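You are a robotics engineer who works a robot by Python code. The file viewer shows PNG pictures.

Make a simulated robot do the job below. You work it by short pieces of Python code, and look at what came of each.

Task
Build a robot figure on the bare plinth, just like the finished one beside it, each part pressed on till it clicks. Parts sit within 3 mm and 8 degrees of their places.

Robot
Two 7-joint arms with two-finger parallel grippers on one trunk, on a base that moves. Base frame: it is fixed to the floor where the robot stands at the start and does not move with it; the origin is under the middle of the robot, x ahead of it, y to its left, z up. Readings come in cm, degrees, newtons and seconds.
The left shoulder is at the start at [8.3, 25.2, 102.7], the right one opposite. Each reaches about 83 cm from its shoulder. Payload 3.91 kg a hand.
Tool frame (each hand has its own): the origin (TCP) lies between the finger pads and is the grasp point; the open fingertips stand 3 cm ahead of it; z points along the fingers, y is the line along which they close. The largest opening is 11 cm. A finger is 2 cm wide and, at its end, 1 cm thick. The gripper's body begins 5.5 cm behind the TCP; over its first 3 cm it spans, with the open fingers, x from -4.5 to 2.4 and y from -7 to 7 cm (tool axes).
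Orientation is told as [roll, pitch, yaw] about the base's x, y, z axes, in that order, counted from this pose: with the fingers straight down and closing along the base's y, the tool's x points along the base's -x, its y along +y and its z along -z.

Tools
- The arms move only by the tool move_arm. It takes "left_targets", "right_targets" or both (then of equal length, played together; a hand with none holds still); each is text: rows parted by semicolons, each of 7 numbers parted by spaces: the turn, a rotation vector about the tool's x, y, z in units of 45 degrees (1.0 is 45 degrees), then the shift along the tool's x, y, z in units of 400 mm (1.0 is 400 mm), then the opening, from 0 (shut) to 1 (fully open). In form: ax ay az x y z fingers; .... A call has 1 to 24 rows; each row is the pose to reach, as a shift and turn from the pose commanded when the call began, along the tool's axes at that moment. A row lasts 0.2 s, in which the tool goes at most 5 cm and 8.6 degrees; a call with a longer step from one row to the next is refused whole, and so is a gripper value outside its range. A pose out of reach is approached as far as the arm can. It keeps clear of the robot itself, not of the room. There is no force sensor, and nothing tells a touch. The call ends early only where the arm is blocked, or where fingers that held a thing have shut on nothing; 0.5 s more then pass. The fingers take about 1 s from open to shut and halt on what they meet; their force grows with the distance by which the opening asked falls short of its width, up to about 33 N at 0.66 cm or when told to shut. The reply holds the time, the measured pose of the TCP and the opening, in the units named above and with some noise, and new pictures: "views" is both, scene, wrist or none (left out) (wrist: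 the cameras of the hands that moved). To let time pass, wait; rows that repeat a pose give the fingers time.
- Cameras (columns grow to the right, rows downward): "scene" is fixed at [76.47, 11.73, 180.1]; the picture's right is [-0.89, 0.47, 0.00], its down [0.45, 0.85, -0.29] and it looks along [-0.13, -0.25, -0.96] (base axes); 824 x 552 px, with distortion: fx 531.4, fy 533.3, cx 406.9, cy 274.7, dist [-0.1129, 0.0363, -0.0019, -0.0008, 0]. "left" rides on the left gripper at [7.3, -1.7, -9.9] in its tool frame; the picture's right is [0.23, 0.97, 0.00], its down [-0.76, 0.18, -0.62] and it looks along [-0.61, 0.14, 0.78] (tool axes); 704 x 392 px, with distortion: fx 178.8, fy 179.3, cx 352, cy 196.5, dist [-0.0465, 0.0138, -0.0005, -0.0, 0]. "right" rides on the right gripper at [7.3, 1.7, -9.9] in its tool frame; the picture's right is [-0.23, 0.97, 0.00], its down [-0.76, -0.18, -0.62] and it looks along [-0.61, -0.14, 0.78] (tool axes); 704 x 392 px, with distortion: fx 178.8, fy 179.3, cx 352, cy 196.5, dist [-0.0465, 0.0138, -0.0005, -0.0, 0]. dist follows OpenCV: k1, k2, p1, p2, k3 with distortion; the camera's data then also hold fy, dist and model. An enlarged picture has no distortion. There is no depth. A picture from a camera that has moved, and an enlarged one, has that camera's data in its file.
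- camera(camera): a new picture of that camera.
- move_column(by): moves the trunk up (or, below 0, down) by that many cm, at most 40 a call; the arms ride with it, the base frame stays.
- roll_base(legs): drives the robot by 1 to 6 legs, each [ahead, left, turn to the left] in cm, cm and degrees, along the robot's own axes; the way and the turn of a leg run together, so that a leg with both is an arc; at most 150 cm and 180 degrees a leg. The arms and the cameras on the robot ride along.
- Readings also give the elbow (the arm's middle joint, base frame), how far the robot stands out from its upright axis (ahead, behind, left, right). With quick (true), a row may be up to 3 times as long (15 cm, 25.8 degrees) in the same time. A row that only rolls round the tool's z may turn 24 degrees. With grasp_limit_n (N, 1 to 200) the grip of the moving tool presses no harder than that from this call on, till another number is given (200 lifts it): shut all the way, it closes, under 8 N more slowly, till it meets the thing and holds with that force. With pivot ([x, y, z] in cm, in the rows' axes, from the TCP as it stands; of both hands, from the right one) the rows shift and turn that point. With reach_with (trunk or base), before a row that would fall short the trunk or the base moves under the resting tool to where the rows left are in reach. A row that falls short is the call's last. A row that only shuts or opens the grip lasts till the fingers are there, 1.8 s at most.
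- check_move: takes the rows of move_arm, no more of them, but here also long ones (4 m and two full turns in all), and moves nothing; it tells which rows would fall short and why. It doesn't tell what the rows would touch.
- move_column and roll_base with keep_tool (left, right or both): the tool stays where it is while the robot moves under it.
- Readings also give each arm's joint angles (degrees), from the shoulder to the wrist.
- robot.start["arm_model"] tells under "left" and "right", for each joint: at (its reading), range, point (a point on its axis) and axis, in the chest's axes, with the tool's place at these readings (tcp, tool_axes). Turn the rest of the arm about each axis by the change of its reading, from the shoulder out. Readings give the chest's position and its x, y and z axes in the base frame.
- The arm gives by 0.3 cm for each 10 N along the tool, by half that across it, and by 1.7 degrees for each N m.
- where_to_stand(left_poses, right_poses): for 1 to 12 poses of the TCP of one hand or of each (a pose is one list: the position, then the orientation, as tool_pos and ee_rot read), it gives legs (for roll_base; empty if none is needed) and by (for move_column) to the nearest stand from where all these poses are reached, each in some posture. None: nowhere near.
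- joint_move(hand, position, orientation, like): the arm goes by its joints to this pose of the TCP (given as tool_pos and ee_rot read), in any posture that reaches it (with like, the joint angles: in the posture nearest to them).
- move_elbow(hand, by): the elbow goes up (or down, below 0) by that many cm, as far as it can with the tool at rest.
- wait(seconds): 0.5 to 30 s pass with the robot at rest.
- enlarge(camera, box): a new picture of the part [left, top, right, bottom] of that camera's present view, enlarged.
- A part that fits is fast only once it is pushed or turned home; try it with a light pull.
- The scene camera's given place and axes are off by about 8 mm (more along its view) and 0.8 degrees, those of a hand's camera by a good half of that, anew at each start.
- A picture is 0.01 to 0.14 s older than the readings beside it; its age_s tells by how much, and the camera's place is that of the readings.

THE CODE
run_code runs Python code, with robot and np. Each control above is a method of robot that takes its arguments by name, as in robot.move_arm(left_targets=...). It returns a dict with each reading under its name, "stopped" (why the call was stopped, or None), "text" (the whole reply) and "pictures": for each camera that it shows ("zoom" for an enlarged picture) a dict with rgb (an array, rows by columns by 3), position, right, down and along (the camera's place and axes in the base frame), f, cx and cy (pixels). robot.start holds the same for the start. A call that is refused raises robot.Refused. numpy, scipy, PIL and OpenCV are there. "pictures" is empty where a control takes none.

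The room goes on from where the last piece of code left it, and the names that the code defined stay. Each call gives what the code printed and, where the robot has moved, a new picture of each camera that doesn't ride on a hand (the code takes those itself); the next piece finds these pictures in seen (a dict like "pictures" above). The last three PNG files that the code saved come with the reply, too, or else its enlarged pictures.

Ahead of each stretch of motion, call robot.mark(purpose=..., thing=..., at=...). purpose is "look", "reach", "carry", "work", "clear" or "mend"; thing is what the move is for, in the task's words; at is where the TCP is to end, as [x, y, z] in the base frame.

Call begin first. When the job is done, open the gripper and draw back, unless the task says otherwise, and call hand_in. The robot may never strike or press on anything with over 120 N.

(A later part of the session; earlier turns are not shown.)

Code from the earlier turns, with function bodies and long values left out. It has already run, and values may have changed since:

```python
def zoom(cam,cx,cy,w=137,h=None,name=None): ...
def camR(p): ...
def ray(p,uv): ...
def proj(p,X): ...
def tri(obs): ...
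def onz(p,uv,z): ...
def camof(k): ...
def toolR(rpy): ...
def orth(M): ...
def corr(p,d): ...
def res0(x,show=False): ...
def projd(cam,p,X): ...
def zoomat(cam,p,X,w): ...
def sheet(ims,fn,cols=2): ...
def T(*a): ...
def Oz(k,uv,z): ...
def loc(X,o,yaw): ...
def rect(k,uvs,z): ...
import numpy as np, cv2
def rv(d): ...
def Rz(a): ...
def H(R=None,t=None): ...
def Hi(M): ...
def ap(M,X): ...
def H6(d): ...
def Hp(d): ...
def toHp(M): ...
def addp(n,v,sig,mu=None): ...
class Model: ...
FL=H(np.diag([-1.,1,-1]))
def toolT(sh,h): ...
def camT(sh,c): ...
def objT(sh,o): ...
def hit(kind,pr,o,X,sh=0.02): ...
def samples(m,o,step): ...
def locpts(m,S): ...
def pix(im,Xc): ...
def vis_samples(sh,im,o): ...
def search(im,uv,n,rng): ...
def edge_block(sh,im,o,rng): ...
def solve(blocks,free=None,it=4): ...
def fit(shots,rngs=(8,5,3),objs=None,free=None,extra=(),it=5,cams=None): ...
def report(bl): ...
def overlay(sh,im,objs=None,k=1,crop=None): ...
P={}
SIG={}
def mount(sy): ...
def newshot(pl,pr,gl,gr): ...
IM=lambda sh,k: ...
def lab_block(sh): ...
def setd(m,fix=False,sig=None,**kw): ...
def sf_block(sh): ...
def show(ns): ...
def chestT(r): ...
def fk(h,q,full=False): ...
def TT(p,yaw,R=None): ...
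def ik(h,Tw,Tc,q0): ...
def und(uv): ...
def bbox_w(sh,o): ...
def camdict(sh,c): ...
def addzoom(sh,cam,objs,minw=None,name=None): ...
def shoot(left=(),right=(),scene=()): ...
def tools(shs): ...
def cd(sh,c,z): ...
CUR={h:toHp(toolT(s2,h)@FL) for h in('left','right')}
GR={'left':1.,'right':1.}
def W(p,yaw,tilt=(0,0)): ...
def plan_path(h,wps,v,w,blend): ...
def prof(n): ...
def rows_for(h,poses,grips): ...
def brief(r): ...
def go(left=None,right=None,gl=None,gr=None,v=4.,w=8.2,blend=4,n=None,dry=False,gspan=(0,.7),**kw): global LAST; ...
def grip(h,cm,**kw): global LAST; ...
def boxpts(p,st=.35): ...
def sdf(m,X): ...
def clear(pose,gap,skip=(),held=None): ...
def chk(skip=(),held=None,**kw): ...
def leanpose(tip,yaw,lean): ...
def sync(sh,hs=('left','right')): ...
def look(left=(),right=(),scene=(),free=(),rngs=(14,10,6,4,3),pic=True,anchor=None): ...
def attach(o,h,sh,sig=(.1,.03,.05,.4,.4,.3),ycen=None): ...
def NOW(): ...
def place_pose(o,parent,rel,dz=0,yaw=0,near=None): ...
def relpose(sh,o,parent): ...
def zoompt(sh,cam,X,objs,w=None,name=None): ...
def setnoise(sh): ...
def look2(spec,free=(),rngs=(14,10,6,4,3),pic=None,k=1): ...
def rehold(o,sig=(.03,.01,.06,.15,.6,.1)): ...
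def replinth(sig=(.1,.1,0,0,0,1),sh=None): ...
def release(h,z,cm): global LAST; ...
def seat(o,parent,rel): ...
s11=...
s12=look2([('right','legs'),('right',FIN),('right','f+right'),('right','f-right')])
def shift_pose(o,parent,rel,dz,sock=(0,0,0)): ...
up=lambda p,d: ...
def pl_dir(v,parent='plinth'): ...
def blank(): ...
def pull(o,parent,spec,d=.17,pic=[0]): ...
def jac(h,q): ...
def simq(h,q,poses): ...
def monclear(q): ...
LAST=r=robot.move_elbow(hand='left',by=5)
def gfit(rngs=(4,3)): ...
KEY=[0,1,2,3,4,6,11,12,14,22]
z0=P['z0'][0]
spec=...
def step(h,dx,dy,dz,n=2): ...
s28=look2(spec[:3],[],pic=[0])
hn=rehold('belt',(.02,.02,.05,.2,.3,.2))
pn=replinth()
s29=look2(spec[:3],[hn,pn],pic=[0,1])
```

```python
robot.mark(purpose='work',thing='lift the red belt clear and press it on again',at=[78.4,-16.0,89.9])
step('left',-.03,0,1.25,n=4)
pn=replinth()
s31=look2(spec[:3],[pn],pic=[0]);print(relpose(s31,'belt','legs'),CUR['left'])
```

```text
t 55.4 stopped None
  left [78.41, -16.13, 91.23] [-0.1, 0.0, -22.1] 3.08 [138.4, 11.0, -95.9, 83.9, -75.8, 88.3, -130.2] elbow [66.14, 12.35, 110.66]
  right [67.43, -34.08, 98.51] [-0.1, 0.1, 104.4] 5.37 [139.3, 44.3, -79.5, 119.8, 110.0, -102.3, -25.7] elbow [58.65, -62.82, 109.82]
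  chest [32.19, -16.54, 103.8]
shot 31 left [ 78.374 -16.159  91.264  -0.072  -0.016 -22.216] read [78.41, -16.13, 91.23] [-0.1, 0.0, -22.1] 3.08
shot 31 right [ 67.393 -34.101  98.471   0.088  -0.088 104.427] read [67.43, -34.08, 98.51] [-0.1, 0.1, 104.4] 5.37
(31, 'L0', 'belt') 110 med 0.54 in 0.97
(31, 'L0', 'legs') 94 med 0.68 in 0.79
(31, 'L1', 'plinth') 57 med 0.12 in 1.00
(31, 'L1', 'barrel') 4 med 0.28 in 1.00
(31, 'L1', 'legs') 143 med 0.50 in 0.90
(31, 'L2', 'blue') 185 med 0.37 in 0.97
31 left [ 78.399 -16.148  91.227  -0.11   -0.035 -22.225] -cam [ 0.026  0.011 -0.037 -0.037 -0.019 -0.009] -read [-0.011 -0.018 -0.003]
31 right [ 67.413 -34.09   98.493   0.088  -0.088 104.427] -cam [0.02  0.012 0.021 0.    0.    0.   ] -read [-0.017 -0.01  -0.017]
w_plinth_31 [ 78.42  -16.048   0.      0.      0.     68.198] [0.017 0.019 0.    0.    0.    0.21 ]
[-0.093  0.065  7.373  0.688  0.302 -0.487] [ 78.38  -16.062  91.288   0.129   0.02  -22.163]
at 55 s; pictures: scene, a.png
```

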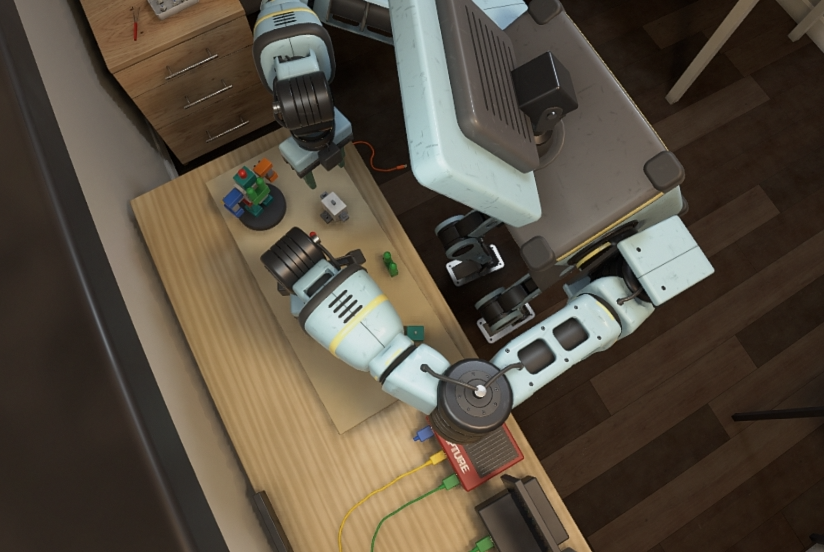

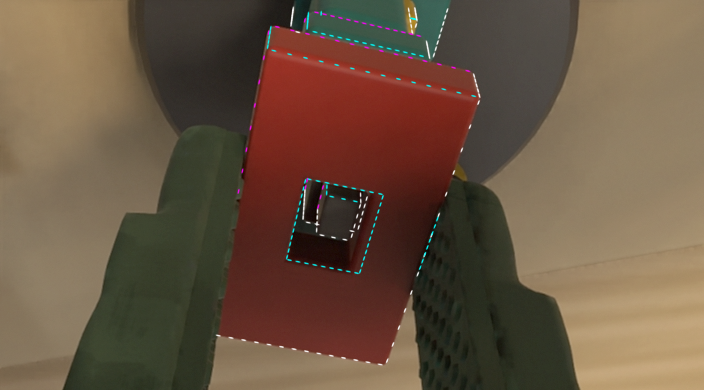

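```python
step('left',.05,-.005,-.66,n=3)
s32=look2(spec[:3],[],pic=[0]);print(relpose(s32,'belt','legs'),CUR['left'])
```

```text
t 56.3 stopped None
  left [78.44, -16.07, 90.88] [0.0, 0.0, -22.1] 3.08 [138.7, 11.0, -97.5, 84.1, -75.4, 86.9, -130.4] elbow [66.34, 12.37, 110.63]
  right [67.44, -34.06, 98.53] [-0.1, 0.1, 104.4] 5.37 [139.3, 44.3, -79.6, 119.8, 110.0, -102.2, -25.7] elbow [58.65, -62.82, 109.82]
  chest [32.24, -16.57, 103.9]
shot 32 left [ 78.486 -15.837  90.793   0.004  -0.02  -22.148] read [78.44, -16.07, 90.88] [0.0, 0.0, -22.1] 3.08
shot 32 right [ 67.406 -34.091  98.482   0.09   -0.106 104.426] read [67.44, -34.06, 98.53] [-0.1, 0.1, 104.4] 5.37
(32, 'L0', 'belt') 110 med 0.60 in 0.97
(32, 'L0', 'legs') 95 med 0.70 in 0.98
(32, 'L1', 'plinth') 57 med 0.18 in 1.00
(32, 'L1', 'legs') 134 med 0.45 in 0.93
(32, 'L2', 'blue') 185 med 0.36 in 0.96
32 left [ 78.504 -16.     90.691   0.024  -0.002 -22.179] -cam [ 0.019 -0.163 -0.101  0.02   0.018 -0.031] -read [ 0.064  0.07  -0.189]
32 right [ 67.425 -34.074  98.508   0.09   -0.106 104.426] -cam [0.019 0.017 0.027 0.    0.    0.   ] -read [-0.015 -0.014 -0.022]
[ 0.089  0.025  6.838  0.767  0.191 -0.439] [ 78.404 -16.018  90.628   0.129   0.02  -22.163]
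at 56 s; pictures: scene, a.png
```

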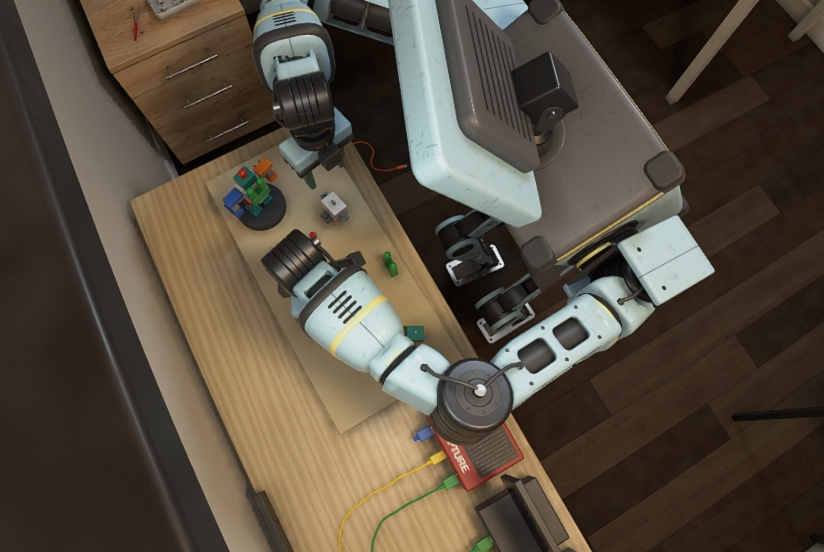

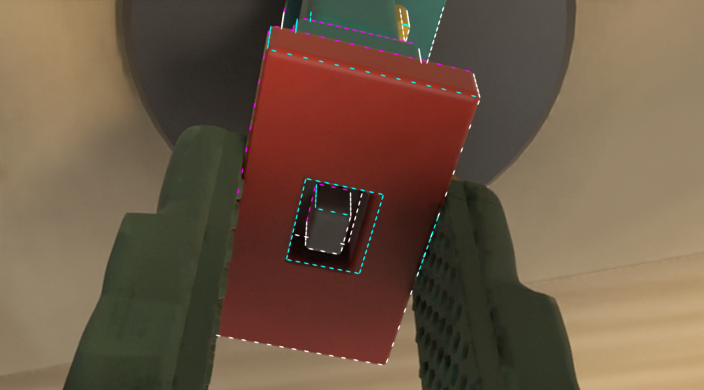

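```python
step('left',-.06,0,-.85,n=4)
s33=look2(spec[:3],[],pic=[0]);print(relpose(s33,'belt','legs'),CUR['left'])
```

```text
t 57.5 stopped None
  left [78.62, -15.88, 89.97] [-0.1, 0.0, -22.1] 3.08 [138.0, 11.1, -97.8, 84.4, -76.0, 86.3, -130.2] elbow [66.0, 12.33, 110.41]
  right [67.44, -34.07, 98.5] [0.0, 0.1, 104.4] 5.37 [139.2, 44.3, -79.6, 119.8, 110.0, -102.2, -25.7] elbow [58.65, -62.82, 109.82]
  chest [32.24, -16.57, 103.89]
shot 33 left [ 78.437 -15.956  89.934  -0.15    0.146 -22.166] read [78.62, -15.88, 89.97] [-0.1, 0.0, -22.1] 3.08
shot 33 right [ 67.403 -34.092  98.461   0.087  -0.083 104.422] read [67.44, -34.07, 98.5] [0.0, 0.1, 104.4] 5.37
(33, 'L0', 'belt') 105 med 0.52 in 0.98
(33, 'L0', 'legs') 86 med 0.65 in 0.98
(33, 'L1', 'plinth') 56 med 0.29 in 1.00
(33, 'L1', 'legs') 125 med 0.47 in 0.92
(33, 'L2', 'blue') 174 med 0.43 in 0.99
33 left [ 78.501 -16.013  89.899  -0.112   0.115 -22.189] -cam [ 0.064 -0.058 -0.035  0.038 -0.031 -0.023] -read [-0.119 -0.133 -0.071]
33 right [ 67.423 -34.08   98.482   0.087  -0.083 104.422] -cam [0.021 0.012 0.021 0.    0.    0.   ] -read [-0.017 -0.01  -0.018]
[ 0.065  0.026  6.046  0.826  0.36  -0.451] [ 78.381 -16.073  89.778   0.129   0.02  -22.163]
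at 58 s; pictures: scene, a.png
```

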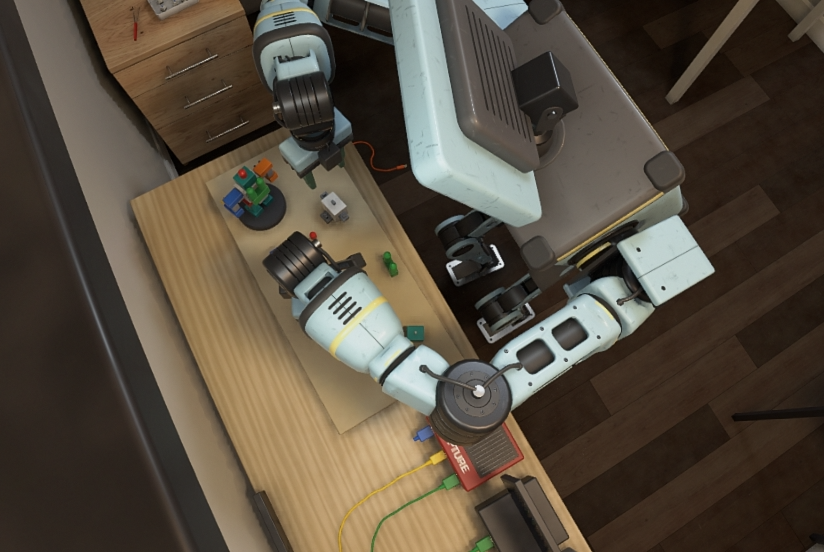

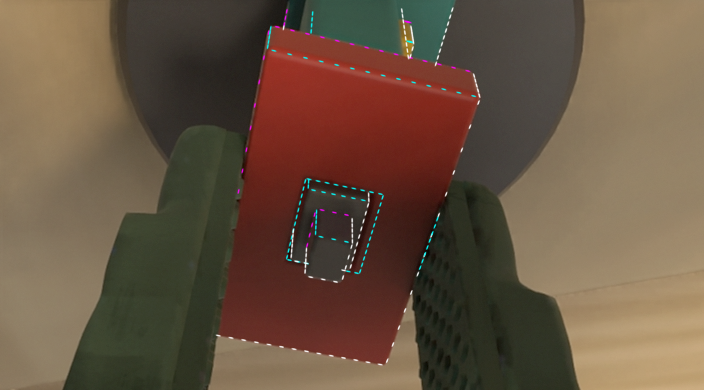

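```python
step('left',-.03,0,-.9,n=3)
hn=rehold('belt',(.02,.02,.05,.2,.3,.2))
s34=look2(spec[:3],[hn],pic=[0]);print(relpose(s34,'belt','legs'),CUR['left'])
zs=pull('belt','legs',spec[:3],d=.15,pic=[0,1])
```

```text
t 58.4 stopped None
  left [78.59, -15.89, 89.95] [0.0, -0.2, -21.9] 3.08 [137.9, 11.1, -97.8, 84.6, -76.4, 86.2, -130.0] elbow [66.0, 12.33, 110.41]
  right [67.31, -34.04, 98.59] [-0.1, 0.1, 104.4] 5.37 [139.2, 44.3, -79.6, 119.8, 109.9, -102.2, -25.7] elbow [58.65, -62.82, 109.82]
  chest [32.09, -16.48, 103.9]
shot 34 left [ 78.465 -16.018  89.898  -0.126  -0.354 -22.057] read [78.59, -15.89, 89.95] [0.0, -0.2, -21.9] 3.08
shot 34 right [ 67.113 -34.14   98.61    0.157  -0.197 104.417] read [67.31, -34.04, 98.59] [-0.1, 0.1, 104.4] 5.37
(34, 'L0', 'belt') 102 med 0.49 in 0.97
(34, 'L0', 'legs') 90 med 0.60 in 0.96
(34, 'L1', 'plinth') 56 med 0.18 in 1.00
(34, 'L1', 'legs') 125 med 0.49 in 0.91
(34, 'L2', 'blue') 166 med 0.37 in 0.99
34 left [ 78.465 -16.017  89.868  -0.095  -0.306 -22.175] -cam [ 0.     0.001 -0.03   0.032  0.047 -0.118] -read [-0.125 -0.127 -0.082]
34 right [ 67.221 -34.085  98.599   0.157  -0.197 104.417] -cam [ 0.108  0.055 -0.011  0.     0.     0.   ] -read [-0.089 -0.045  0.009]
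h_belt_34 [-0.091 -0.005 -3.107 -0.159  0.906 90.184] [0.012 0.007 0.02  0.188 0.206 0.133]
[ 0.052  0.047  6.035  0.534  0.183 -0.404] [ 78.37  -16.101  88.878   0.129   0.02  -22.163]
t 59.5 stopped None
  left [78.58, -16.09, 90.15] [-0.1, 0.2, -22.1] 3.08 [137.9, 11.0, -97.5, 84.1, -76.0, 86.7, -130.3] elbow [66.28, 12.15, 110.31]
  right [67.36, -34.05, 98.59] [-0.1, 0.1, 104.4] 5.37 [139.3, 44.3, -79.6, 119.8, 110.0, -102.3, -25.7] elbow [58.65, -62.82, 109.82]
  chest [32.24, -16.45, 103.83]
shot 35 left [ 78.524 -16.107  90.106  -0.028   0.113 -22.107] read [78.58, -16.09, 90.15] [-0.1, 0.2, -22.1] 3.08
shot 35 right [ 67.247 -34.069  98.393   0.101  -0.148 104.398] read [67.36, -34.05, 98.59] [-0.1, 0.1, 104.4] 5.37
(35, 'L0', 'belt') 104 med 0.41 in 0.99
(35, 'L0', 'legs') 101 med 0.67 in 0.96
(35, 'L1', 'plinth') 56 med 0.15 in 1.00
(35, 'L1', 'legs') 136 med 0.52 in 0.91
(35, 'L2', 'blue') 168 med 0.21 in 0.98
35 left [ 78.506 -16.026  90.122  -0.017   0.121 -22.124] -cam [-0.017  0.081  0.016  0.01   0.008 -0.017] -read [-0.074  0.064 -0.028]
35 right [ 67.309 -34.059  98.501   0.101  -0.148 104.398] -cam [0.062 0.011 0.108 0.    0.    0.   ] -read [-0.051 -0.009 -0.089]
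h_belt_35 [-0.098 -0.007 -3.097 -0.157  0.985 90.212] [0.012 0.007 0.019 0.188 0.203 0.131]
w_plinth_35 [ 78.367 -16.03    0.042   0.069   0.286  68.111] [0.024 0.026 0.043 0.088 0.16  0.248]
rel [ 0.049  0.02   6.258  0.747  0.226 -0.24 ]
at 59 s; pictures: scene, a.png
```

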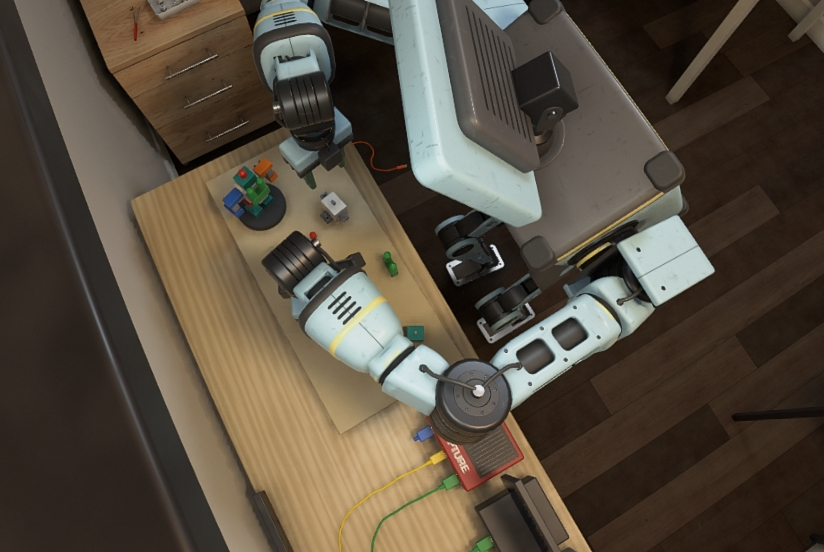

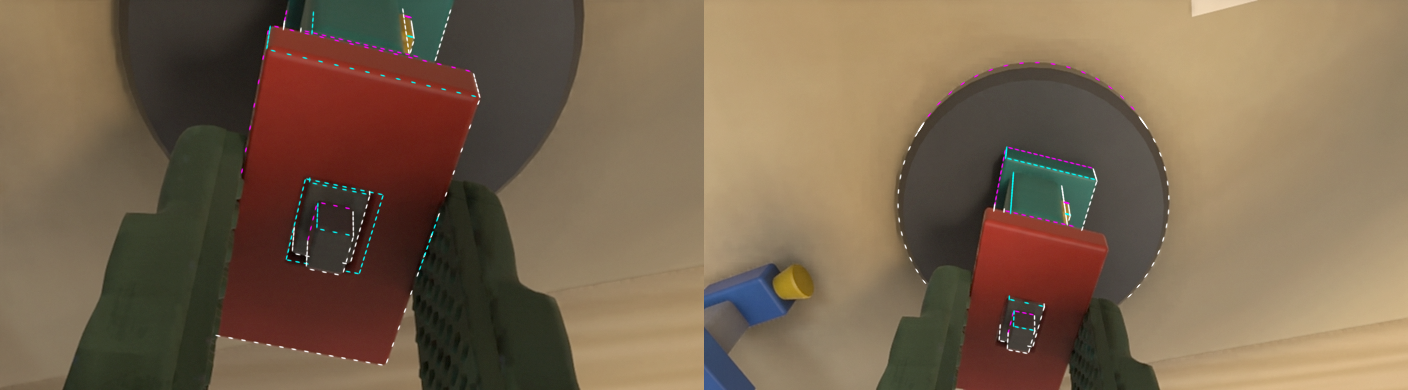

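```python
robot.mark(purpose='clear',thing='red belt',at=[78.4,-16,97])
release('left',CUR['left'][2]-.45,5.2)
seat('belt','legs',(0.04,0.02,6.02));SIG['r_belt'][:]=[.06,.06,.03,.2,.2,2];pn=replinth()
b=P['w_orange'];oL=W([b[0],b[1],97],b[5]-270)
b=P['w_torso'];gpR=W([b[0],b[1],z0+5.2],b[5]-90)
pl_=[up(CUR['left'],8),oL]
chk(left=pl_,right=[up(gpR,3.4)],blend=3)
robot.mark(purpose='reach',thing='torso',at=gpR[:3].round(1).tolist())
go(left=pl_,right=[up(gpR,3.4)],blend=3,v=3.5)
s36=look2([('right','torso'),('right','lamp'),('right','blue'),('left',['plinth','legs'],['belt','barrel']),('left','belt',['legs']),('left','orange'),('scene',['plinth','legs'],['belt','barrel'])],[pn,'r_legs','r_belt'],pic=[0,4,5,6]);print(CUR)
```

```text
t 60.2 stopped None
  left [78.53, -15.92, 89.72] [-0.1, 0.1, -22.1] 5.21 [137.6, 11.1, -97.7, 84.4, -76.4, 86.3, -130.2] elbow [66.37, 12.49, 109.96]
  right [67.45, -34.16, 98.57] [0.0, 0.1, 104.4] 5.37 [139.3, 44.3, -79.6, 119.8, 110.0, -102.2, -25.7] elbow [58.65, -62.82, 109.82]
  chest [32.24, -16.47, 103.83]
left 9 rows [('belt', (0.97, 0)), ('legs', (2.07, 0)), ('barrel', (5.1, 0)), ('orange', (9.34, 7)), ('head', (13.51, 7))]
right 9 rows [('torso', (2.16, 8)), ('Forange', (4.65, 8)), ('lamp', (4.75, 8)), ('Fpack', (6.06, 6)), ('Flamp', (7.39, 5))]
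hands apart 21.1
t 62.7 stopped None
  left [71.54, 3.83, 97.19] [-0.1, 0.1, 13.3] 5.21 [150.2, 46.4, -97.7, 113.3, -69.1, 93.3, -100.3] elbow [56.48, 30.74, 113.33]
  right [67.48, -34.11, 87.72] [0.0, 0.0, 104.4] 5.37 [128.7, 46.5, -87.3, 125.7, 95.9, -92.9, -24.9] elbow [59.32, -63.7, 104.9]
  chest [32.23, -16.47, 103.84]
shot 36 left [71.365  4.017 97.189 -0.119  0.037 13.33 ] read [71.54, 3.83, 97.19] [-0.1, 0.1, 13.3] 5.21
shot 36 right [ 67.304 -34.1    87.86    0.151  -0.118 104.383] read [67.48, -34.11, 87.72] [0.0, 0.0, 104.4] 5.37
(36, 'R0', 'torso') 270 med 0.43 in 0.95
(36, 'R1', 'lamp') 59 med 0.42 in 1.00
(36, 'R2', 'blue') 202 med 0.36 in 0.98
(36, 'L3', 'plinth') 54 med 0.38 in 0.98
(36, 'L3', 'legs') 193 med 0.47 in 0.95
(36, 'L3', 'belt') 106 med 0.42 in 1.00
(36, 'L3', 'barrel') 35 med 0.45 in 1.00
(36, 'L4', 'belt') 131 med 0.37 in 0.97
(36, 'L4', 'legs') 263 med 0.54 in 0.97
(36, 'L5', 'orange') 157 med 0.35 in 1.00
(36, 'S6', 'plinth') 76 med 0.37 in 0.99
(36, 'S6', 'legs') 217 med 0.30 in 0.96
(36, 'S6', 'belt') 131 med 0.31 in 0.99
(36, 'S6', 'barrel') 74 med 0.29 in 0.92
36 left [71.364  3.934 97.237 -0.144 -0.014 13.323] -cam [-0.001 -0.082  0.049 -0.024 -0.051 -0.007] -read [-0.176  0.104  0.047]
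36 right [ 67.422 -34.058  87.684   0.138  -0.108 104.396] -cam [ 0.118  0.042 -0.176 -0.013  0.01   0.012] -read [-0.058  0.052 -0.036]
w_plinth_36 [ 78.393 -16.057   0.      0.      0.     67.934] [0.006 0.009 0.    0.    0.    0.177]
r_legs [0.003 0.01  1.632 0.011 0.022 0.261] [0.009 0.01  0.015 0.08  0.068 0.206]
r_belt [ 0.072 -0.035  6.015  0.109 -0.035 -0.099] [0.008 0.011 0.014 0.14  0.156 0.169]
{'left': array([71.444,  3.787, 97.   ,  0.   ,  0.   , 13.336]), 'right': array([ 67.375, -34.099,  87.709,   0.   ,   0.   , 104.617])}
at 63 s; pictures: scene, a.png
```

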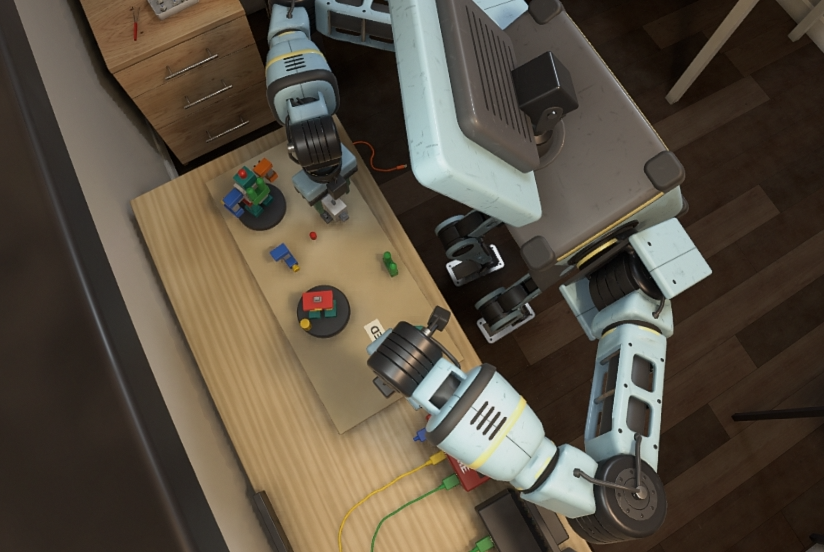

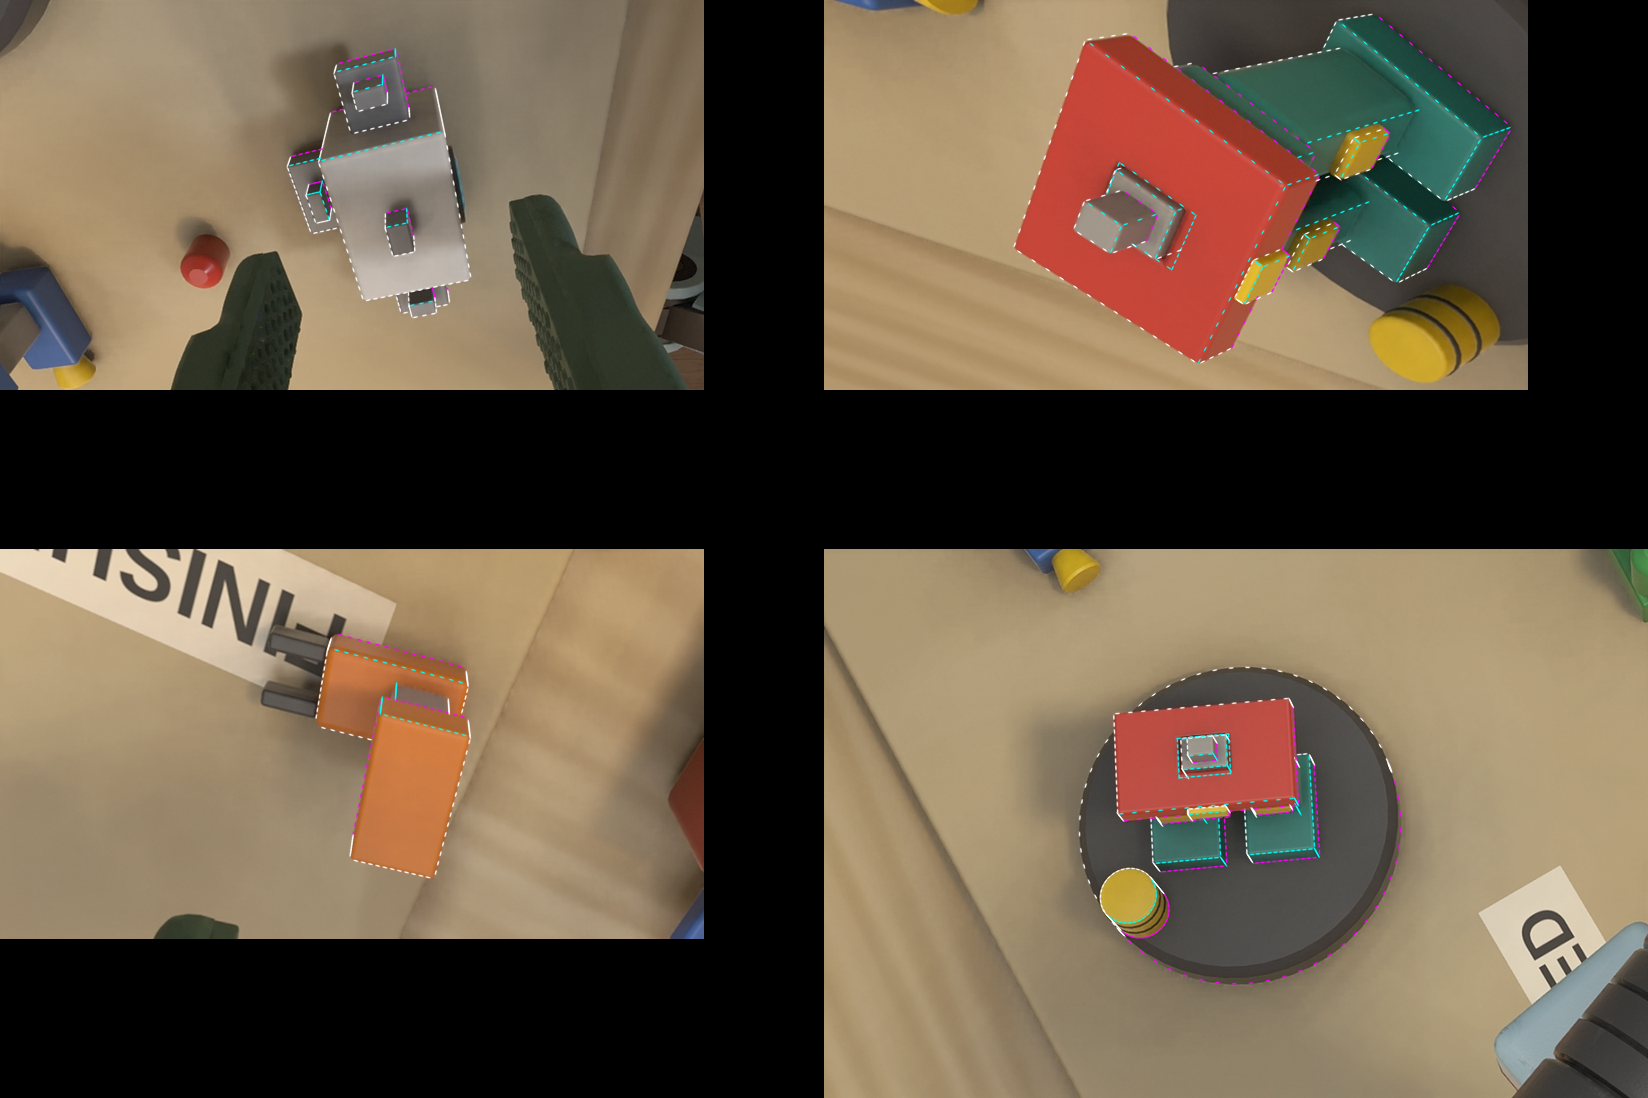

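```python
ims=[]
for s_,k in((s11,'R2'),(s12,'R1')):
    im=IM(s_,k);u=pix(im,ap(Hi(camT(s_,'right')[0])@objT(s_,'Fbelt')[0],[[1.7,0,.45]]))[0];print(u)
    x,y=int(np.clip(u[0]-80,0,544)),int(np.clip(u[1]-60,0,270));a=cv2.resize(im['rgb'][y:y+120,x:x+160],None,fx=4,fy=4,interpolation=cv2.INTER_CUBIC);a=(255*(a/255.)**.6).astype(np.uint8)
    cv2.circle(a,(int((u[0]-x)*4),int((u[1]-y)*4)),40,(255,255,255),1);ims.append(a)
ims.append(zoomat('right',camdict(s36,'right'),objT(s36,'Fbelt')[0][:3,3],140)['rgb'])
ims.append(zoomat('left',camdict(s36,'left'),objT(s36,'Fbelt')[0][:3,3],110)['rgb'])
sheet(ims,'a.png')
```

```text
[330.035 180.458]
[147.561 182.584]
at 63 s; pictures: a.png
```

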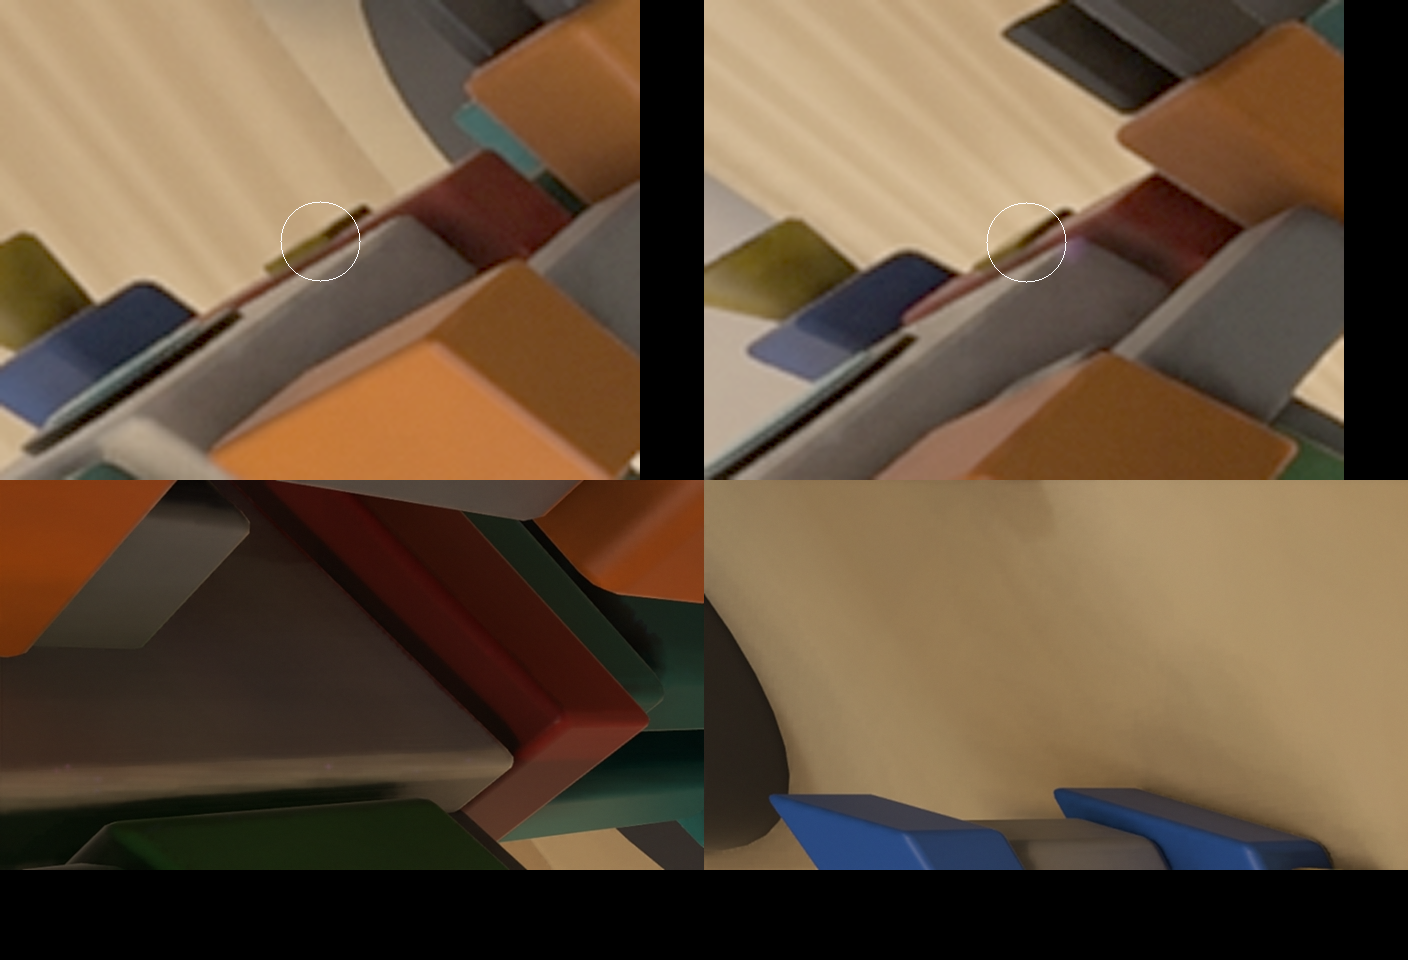

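```python
KEY+=[23,36];gfit();show(['z0','w_torso','r_legs',pn]);z0=P['z0'][0]
b=P['w_torso'];gpR=W([b[0],b[1],z0+5.15],b[5]-90)
def halfsync(sh,h,f=.5):
    o=CUR[h].copy();sync(sh,[h]);CUR[h]=o+(CUR[h]-o)*f
halfsync(s36,'right');chk(right=[gpR],v=2)
go(right=[gpR],v=2)
s37=look2([('right','torso'),('right','lamp'),('right','blue')])
v=toHp(Hi(toolT(s37,'right')@FL)@objT(s37,'torso')[0]);print(v);assert abs(v[1])<.2
grip('right',0)
hn=attach('torso','right',s37,sig=(.04,.06,.03,.5,.3,.3),ycen=0)
s38=look2([('right','torso'),('right','lamp'),('right','blue'),('scene','torso')],[hn],pic=[0,3])
tp=place_pose('torso','legs',(0,0,7.1),1.5,near=-20);print(tp)
c=CUR['right'];path=[c+[-.5,1,13.5,0,0,-8],W([71,-23,98],45),tp+[0,0,3.3,0,0,8],tp]
chk(right=path,held='torso',blend=3)
```

```text
z0 [79.114] [0.033]
w_torso [ 67.374 -34.106   0.      0.      0.    194.598] [0.023 0.021 0.    0.    0.    0.059]
r_legs [0.001 0.005 1.629 0.002 0.031 0.222] [0.01  0.009 0.016 0.083 0.075 0.261]
w_plinth_36 [ 78.394 -16.062   0.      0.      0.     67.942] [0.023 0.023 0.    0.    0.    0.251]
right 4 rows [('torso', (0.57, 3)), ('Forange', (1.67, 3)), ('lamp', (2.64, 3))]
hands apart 38.1
t 63.9 stopped None
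  left [71.59, 3.84, 97.14] [0.0, 0.2, 13.2] 5.21 [150.2, 46.3, -97.7, 113.2, -69.1, 93.4, -100.4] elbow [56.73, 30.5, 113.34]
  right [67.41, -34.18, 84.22] [0.0, 0.1, 104.4] 5.37 [124.6, 46.9, -89.6, 126.6, 90.5, -90.4, -24.7] elbow [58.85, -64.1, 102.67]
  chest [32.24, -16.47, 103.84]
shot 37 left [71.445  4.004 97.168 -0.058  0.075 13.216] read [71.59, 3.84, 97.14] [0.0, 0.2, 13.2] 5.21
shot 37 right [ 67.256 -34.135  84.266   0.125  -0.113 104.433] read [67.41, -34.18, 84.22] [0.0, 0.1, 104.4] 5.37
(37, 'R0', 'torso') 248 med 0.33 in 0.98
(37, 'R1', 'lamp') 30 med 0.89 in 1.00
(37, 'R2', 'blue') 197 med 0.27 in 0.94
37 left [71.525  3.914 97.153 -0.058  0.075 13.216] -cam [ 0.08  -0.09  -0.015  0.     0.     0.   ] -read [-0.065  0.074  0.013]
37 right [ 67.257 -34.203  84.129   0.113  -0.101 104.394] -cam [ 0.    -0.068 -0.137 -0.012  0.012 -0.039] -read [-0.153 -0.023 -0.091]
[ 0.057 -0.127 -5.015  0.126  0.085 90.203]
t 64.7 stopped None
  left [71.59, 3.85, 97.14] [0.0, 0.2, 13.2] 5.21 [150.2, 46.3, -97.7, 113.2, -69.1, 93.4, -100.4] elbow [56.73, 30.5, 113.34]
  right [67.41, -34.18, 84.23] [0.0, 0.1, 104.4] 3.1 [124.6, 46.9, -89.5, 126.6, 90.5, -90.3, -24.7] elbow [58.85, -64.1, 102.67]
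  chest [32.24, -16.46, 103.84]
before closing [ 0.057 -0.127 -5.015  0.126  0.085 90.203]
shot 38 left [71.444  4.004 97.158 -0.06   0.077 13.223] read [71.59, 3.85, 97.14] [0.0, 0.2, 13.2] 5.21
shot 38 right [ 67.25  -34.133  84.278   0.14   -0.131 104.43 ] read [67.41, -34.18, 84.23] [0.0, 0.1, 104.4] 3.1
(38, 'R0', 'torso') 228 med 0.38 in 0.95
(38, 'R1', 'lamp') 59 med 0.49 in 1.00
(38, 'R2', 'blue') 193 med 0.27 in 0.96
(38, 'S3', 'torso') 189 med 0.43 in 0.98
38 left [71.524  3.919 97.148 -0.06   0.077 13.223] -cam [ 0.08  -0.085 -0.01   0.     0.     0.   ] -read [-0.066  0.069  0.008]
38 right [ 67.268 -34.186  84.136   0.125  -0.101 104.391] -cam [ 0.018 -0.053 -0.142 -0.015  0.03  -0.039] -read [-0.142 -0.006 -0.094]
h_torso_37 [ 0.047  0.024 -5.009  0.259  0.114 89.836] [0.012 0.01  0.014 0.169 0.169 0.095]
[ 78.339 -16.033  94.352  -0.31    0.003 -21.672]
right 20 rows [('legs', (0.71, 19)), ('belt', (1.67, 19)), ('Forange', (2.95, 0)), ('lamp', (3.2, 0)), ('Fpack', (4.87, 0))]
hands apart 21.0
at 65 s; pictures: scene, a.png
```

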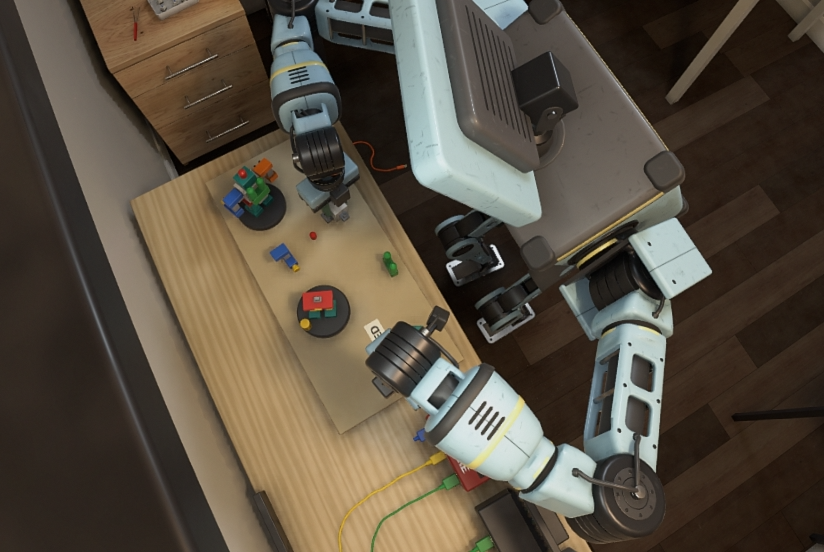

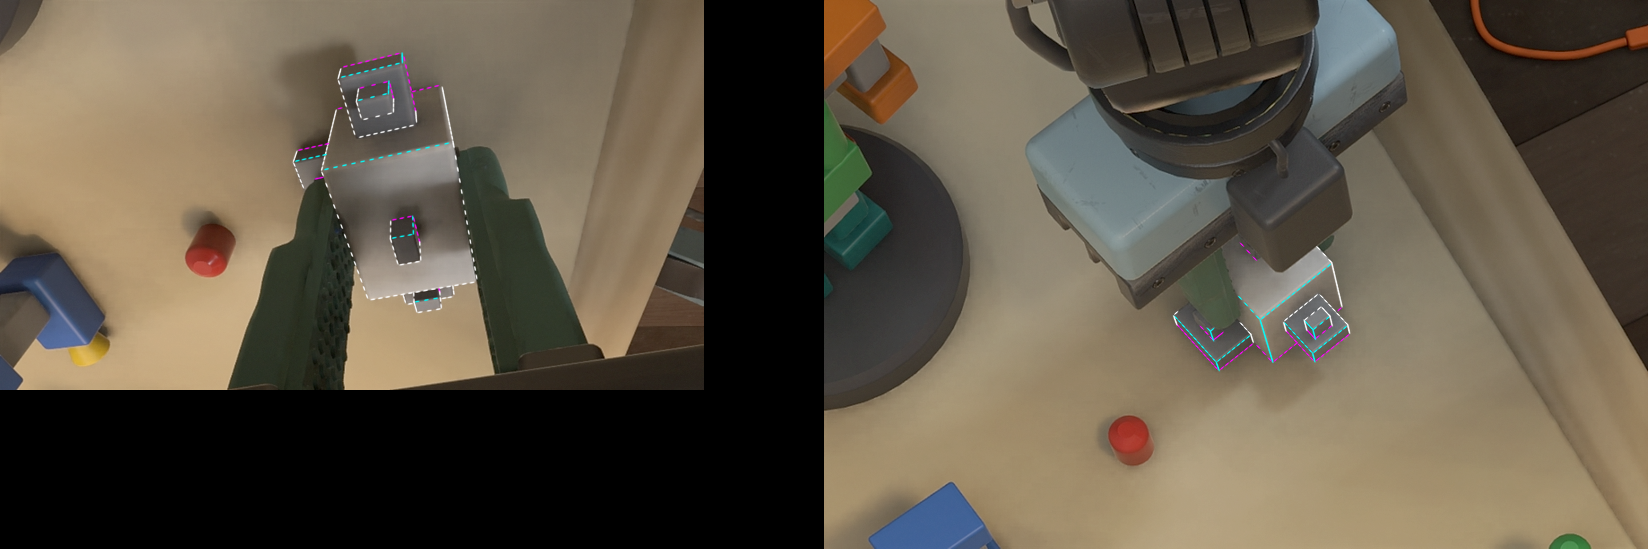

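```python
def carry(h,path,drop,nt=4,other=None,**kw):
    global LAST
    a={h:path};a.update(other or {})
    PO,G=go(dry=True,**a,**kw);N=len(PO[h])
    for k in PO:
        PO[k]=np.vstack([PO[k]]+[up(PO[k][-1],-drop*(i+1)/nt if k==h else 0) for i in range(nt)]);G[k]=np.r_[G[k],[G[k][-1]]*nt]
    chunks=[np.arange(N+nt)] if N+nt<=24 else [np.arange(N),np.arange(N,N+nt)] if N<=24 else [np.arange(24),np.arange(24,N+nt)]
    for idx in chunks:
        LAST=r=robot.move_arm(**{k+'_targets':rows_for(k,PO[k][idx],G[k][idx]) for k in PO})
        for k in PO: CUR[k]=PO[k][idx[-1]].copy();GR[k]=G[k][idx[-1]]
        if r['stopped']: print(r['text']);raise RuntimeError('stopped')
    brief(r)
tp=place_pose('torso','legs',(0,0.04,7.1),1.8,near=-20)
path=[c+[-.5,1,13.5,0,0,-8],W([71,-23,98],45),tp+[0,0,3.,0,0,8],tp]
robot.mark(purpose='carry',thing='torso',at=(tp[:3]-[0,0,1.8]).round(1).tolist())
carry('right',path,.75,blend=3)
hn=rehold('torso',(.02,.02,.02,.2,.2,.2))
spec=[('right','torso',['belt','legs']),('right','plinth',['barrel','legs','belt']),('right','blue',['lamp']),('left',['torso','belt'],['legs']),('left','plinth',['barrel','legs']),('left','orange')]
s39=look2(spec,[hn],pic=[0,1,3,4]);print(relpose(s39,'torso','legs'),CUR['right'])
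```

```text
t 69.8 stopped None
  left [71.45, 3.96, 97.07] [0.0, 0.2, 13.2] 5.21 [150.2, 46.3, -97.7, 113.2, -69.1, 93.4, -100.5] elbow [56.73, 30.5, 113.34]
  right [78.24, -16.03, 93.91] [-0.4, -0.1, -21.7] 3.1 [143.2, 9.3, -98.4, 82.0, 109.1, -88.1, 92.7] elbow [65.49, -44.05, 113.28]
  chest [32.26, -16.47, 103.8]
shot 39 left [71.463  3.994 97.147 -0.066  0.082 13.226] read [71.45, 3.96, 97.07] [0.0, 0.2, 13.2] 5.21
shot 39 right [ 78.054 -15.984  93.747  -0.497   0.002 -21.692] read [78.24, -16.03, 93.91] [-0.4, -0.1, -21.7] 3.1
(39, 'R0', 'torso') 228 med 0.36 in 0.95
(39, 'R0', 'belt') 41 med 0.56 in 1.00
(39, 'R0', 'legs') 85 med 0.26 in 0.95
(39, 'R1', 'plinth') 56 med 0.19 in 1.00
(39, 'R1', 'barrel') 45 med 0.24 in 0.93
(39, 'R1', 'legs') 89 med 0.22 in 0.97
(39, 'R1', 'belt') 44 med 0.79 in 1.00
(39, 'R2', 'blue') 136 med 0.22 in 0.99
(39, 'R2', 'lamp') 27 med 0.47 in 0.78
(39, 'L3', 'torso') 156 med 0.44 in 0.97
(39, 'L3', 'belt') 84 med 0.57 in 1.00
(39, 'L3', 'legs') 151 med 0.40 in 0.96
(39, 'L4', 'plinth') 54 med 0.14 in 0.96
(39, 'L4', 'barrel') 35 med 0.28 in 0.97
(39, 'L4', 'legs') 153 med 0.40 in 0.95
(39, 'L5', 'orange') 158 med 0.32 in 1.00
39 left [71.424  3.934 97.134 -0.056  0.089 13.309] -cam [-0.039 -0.06  -0.013  0.009  0.008  0.083] -read [-0.026 -0.026  0.064]
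39 right [ 78.216 -16.091  93.789  -0.465   0.026 -21.708] -cam [ 0.161 -0.107  0.042  0.032  0.024 -0.016] -read [-0.024 -0.061 -0.121]
h_torso_39 [ 0.052  0.014 -5.012  0.095  0.009 89.732] [0.01  0.007 0.012 0.115 0.123 0.087]
[-0.122  0.086  8.035 -0.142  0.316 -0.14 ] [ 78.302 -16.018  93.902  -0.31    0.003 -21.672]
at 70 s; pictures: scene, a.png
```

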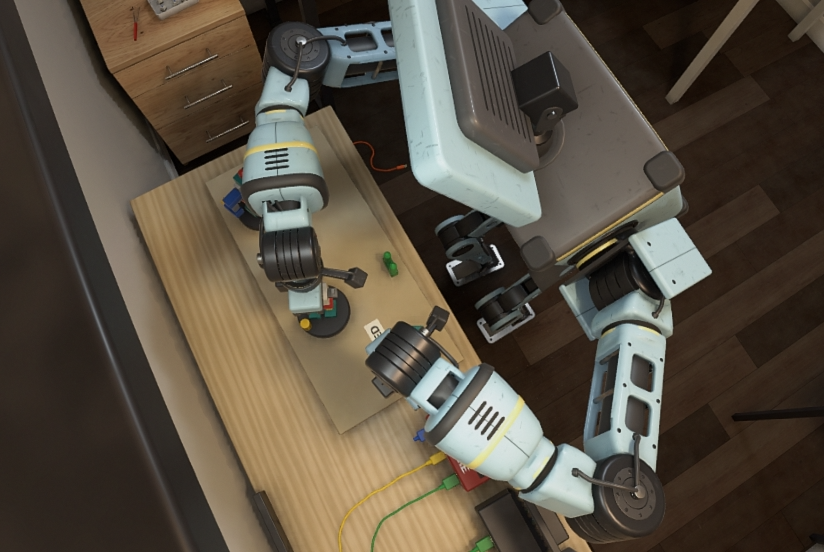

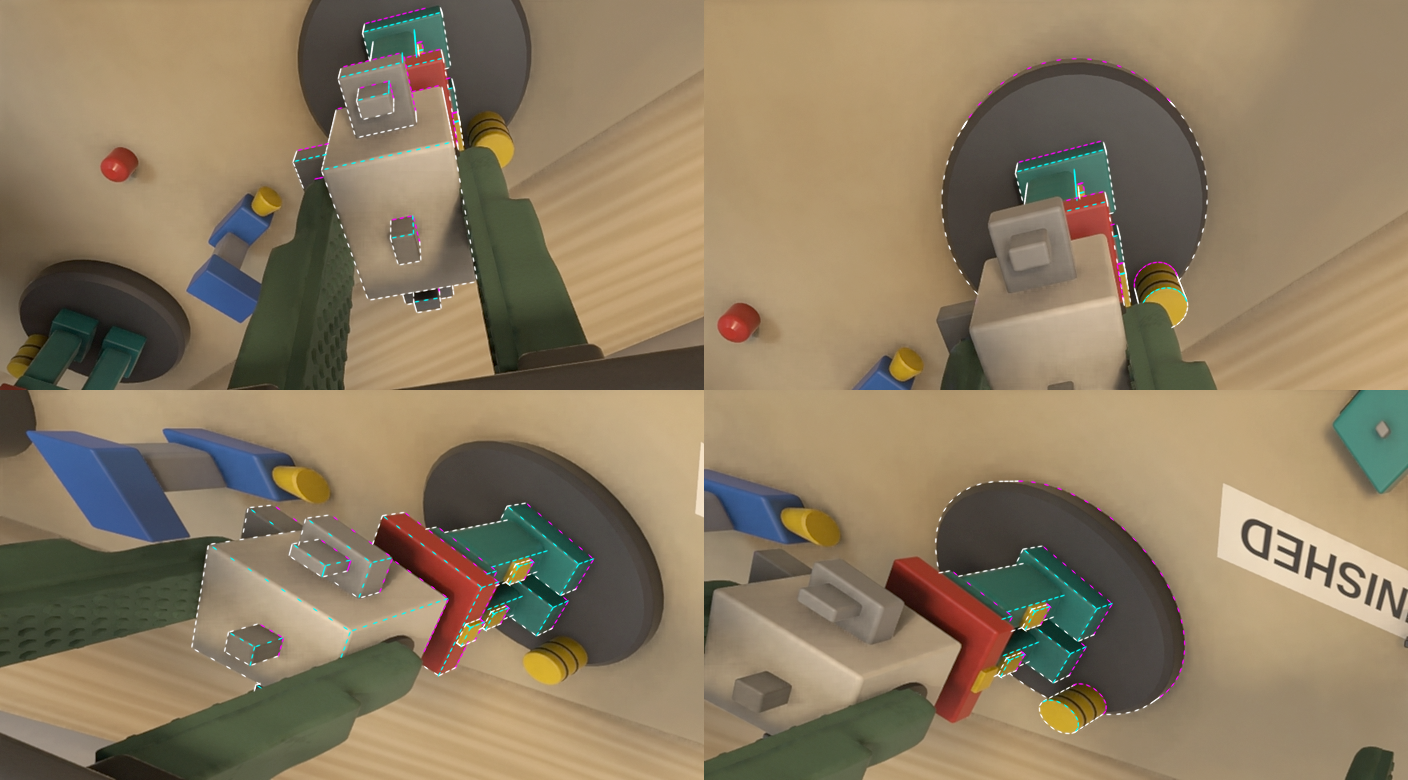

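```python
step('right',.09,-.06,-.1)
s40=look2(spec,[],pic=[3]);print(relpose(s40,'torso','legs'),CUR['right'])
```

```text
t 70.5 stopped None
  left [71.44, 3.96, 97.08] [0.0, 0.2, 13.2] 5.21 [150.2, 46.3, -97.7, 113.2, -69.1, 93.4, -100.4] elbow [56.73, 30.5, 113.34]
  right [78.41, -16.02, 93.82] [-0.4, -0.1, -21.8] 3.1 [143.0, 9.1, -98.5, 81.5, 109.0, -88.1, 92.5] elbow [65.47, -43.87, 112.86]
  chest [32.25, -16.46, 103.8]
shot 40 left [71.455  3.994 97.148 -0.062  0.074 13.224] read [71.44, 3.96, 97.08] [0.0, 0.2, 13.2] 5.21
shot 40 right [ 78.195 -15.873  93.657  -0.496   0.    -21.687] read [78.41, -16.02, 93.82] [-0.4, -0.1, -21.8] 3.1
(40, 'R0', 'torso') 227 med 0.38 in 0.95
(40, 'R0', 'belt') 48 med 0.42 in 0.96
(40, 'R0', 'legs') 80 med 0.26 in 0.94
(40, 'R1', 'plinth') 56 med 0.22 in 1.00
(40, 'R1', 'barrel') 45 med 0.36 in 0.93
(40, 'R1', 'legs') 90 med 0.27 in 0.98
(40, 'R1', 'belt') 52 med 0.43 in 0.94
(40, 'R2', 'blue') 141 med 0.37 in 0.98
(40, 'R2', 'lamp') 27 med 0.37 in 1.00
(40, 'L3', 'torso') 162 med 0.43 in 0.98
(40, 'L3', 'belt') 83 med 0.67 in 1.00
(40, 'L3', 'legs') 156 med 0.44 in 0.96
(40, 'L4', 'plinth') 54 med 0.12 in 0.96
(40, 'L4', 'barrel') 36 med 0.23 in 0.97
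(40, 'L4', 'legs') 152 med 0.38 in 0.96
(40, 'L5', 'orange') 158 med 0.32 in 1.00
40 left [71.431  3.94  97.136 -0.064  0.094 13.309] -cam [-0.024 -0.054 -0.011 -0.002  0.02   0.085] -read [-0.009 -0.02   0.056]
40 right [ 78.361 -16.001  93.705  -0.458  -0.001 -21.701] -cam [ 0.166 -0.129  0.047  0.038 -0.001 -0.014] -read [-0.049  0.019 -0.115]
[ 0.016 -0.018  7.95  -0.165  0.299 -0.132] [ 78.392 -15.957  93.802  -0.31    0.003 -21.672]
at 71 s; pictures: scene, a.png
```

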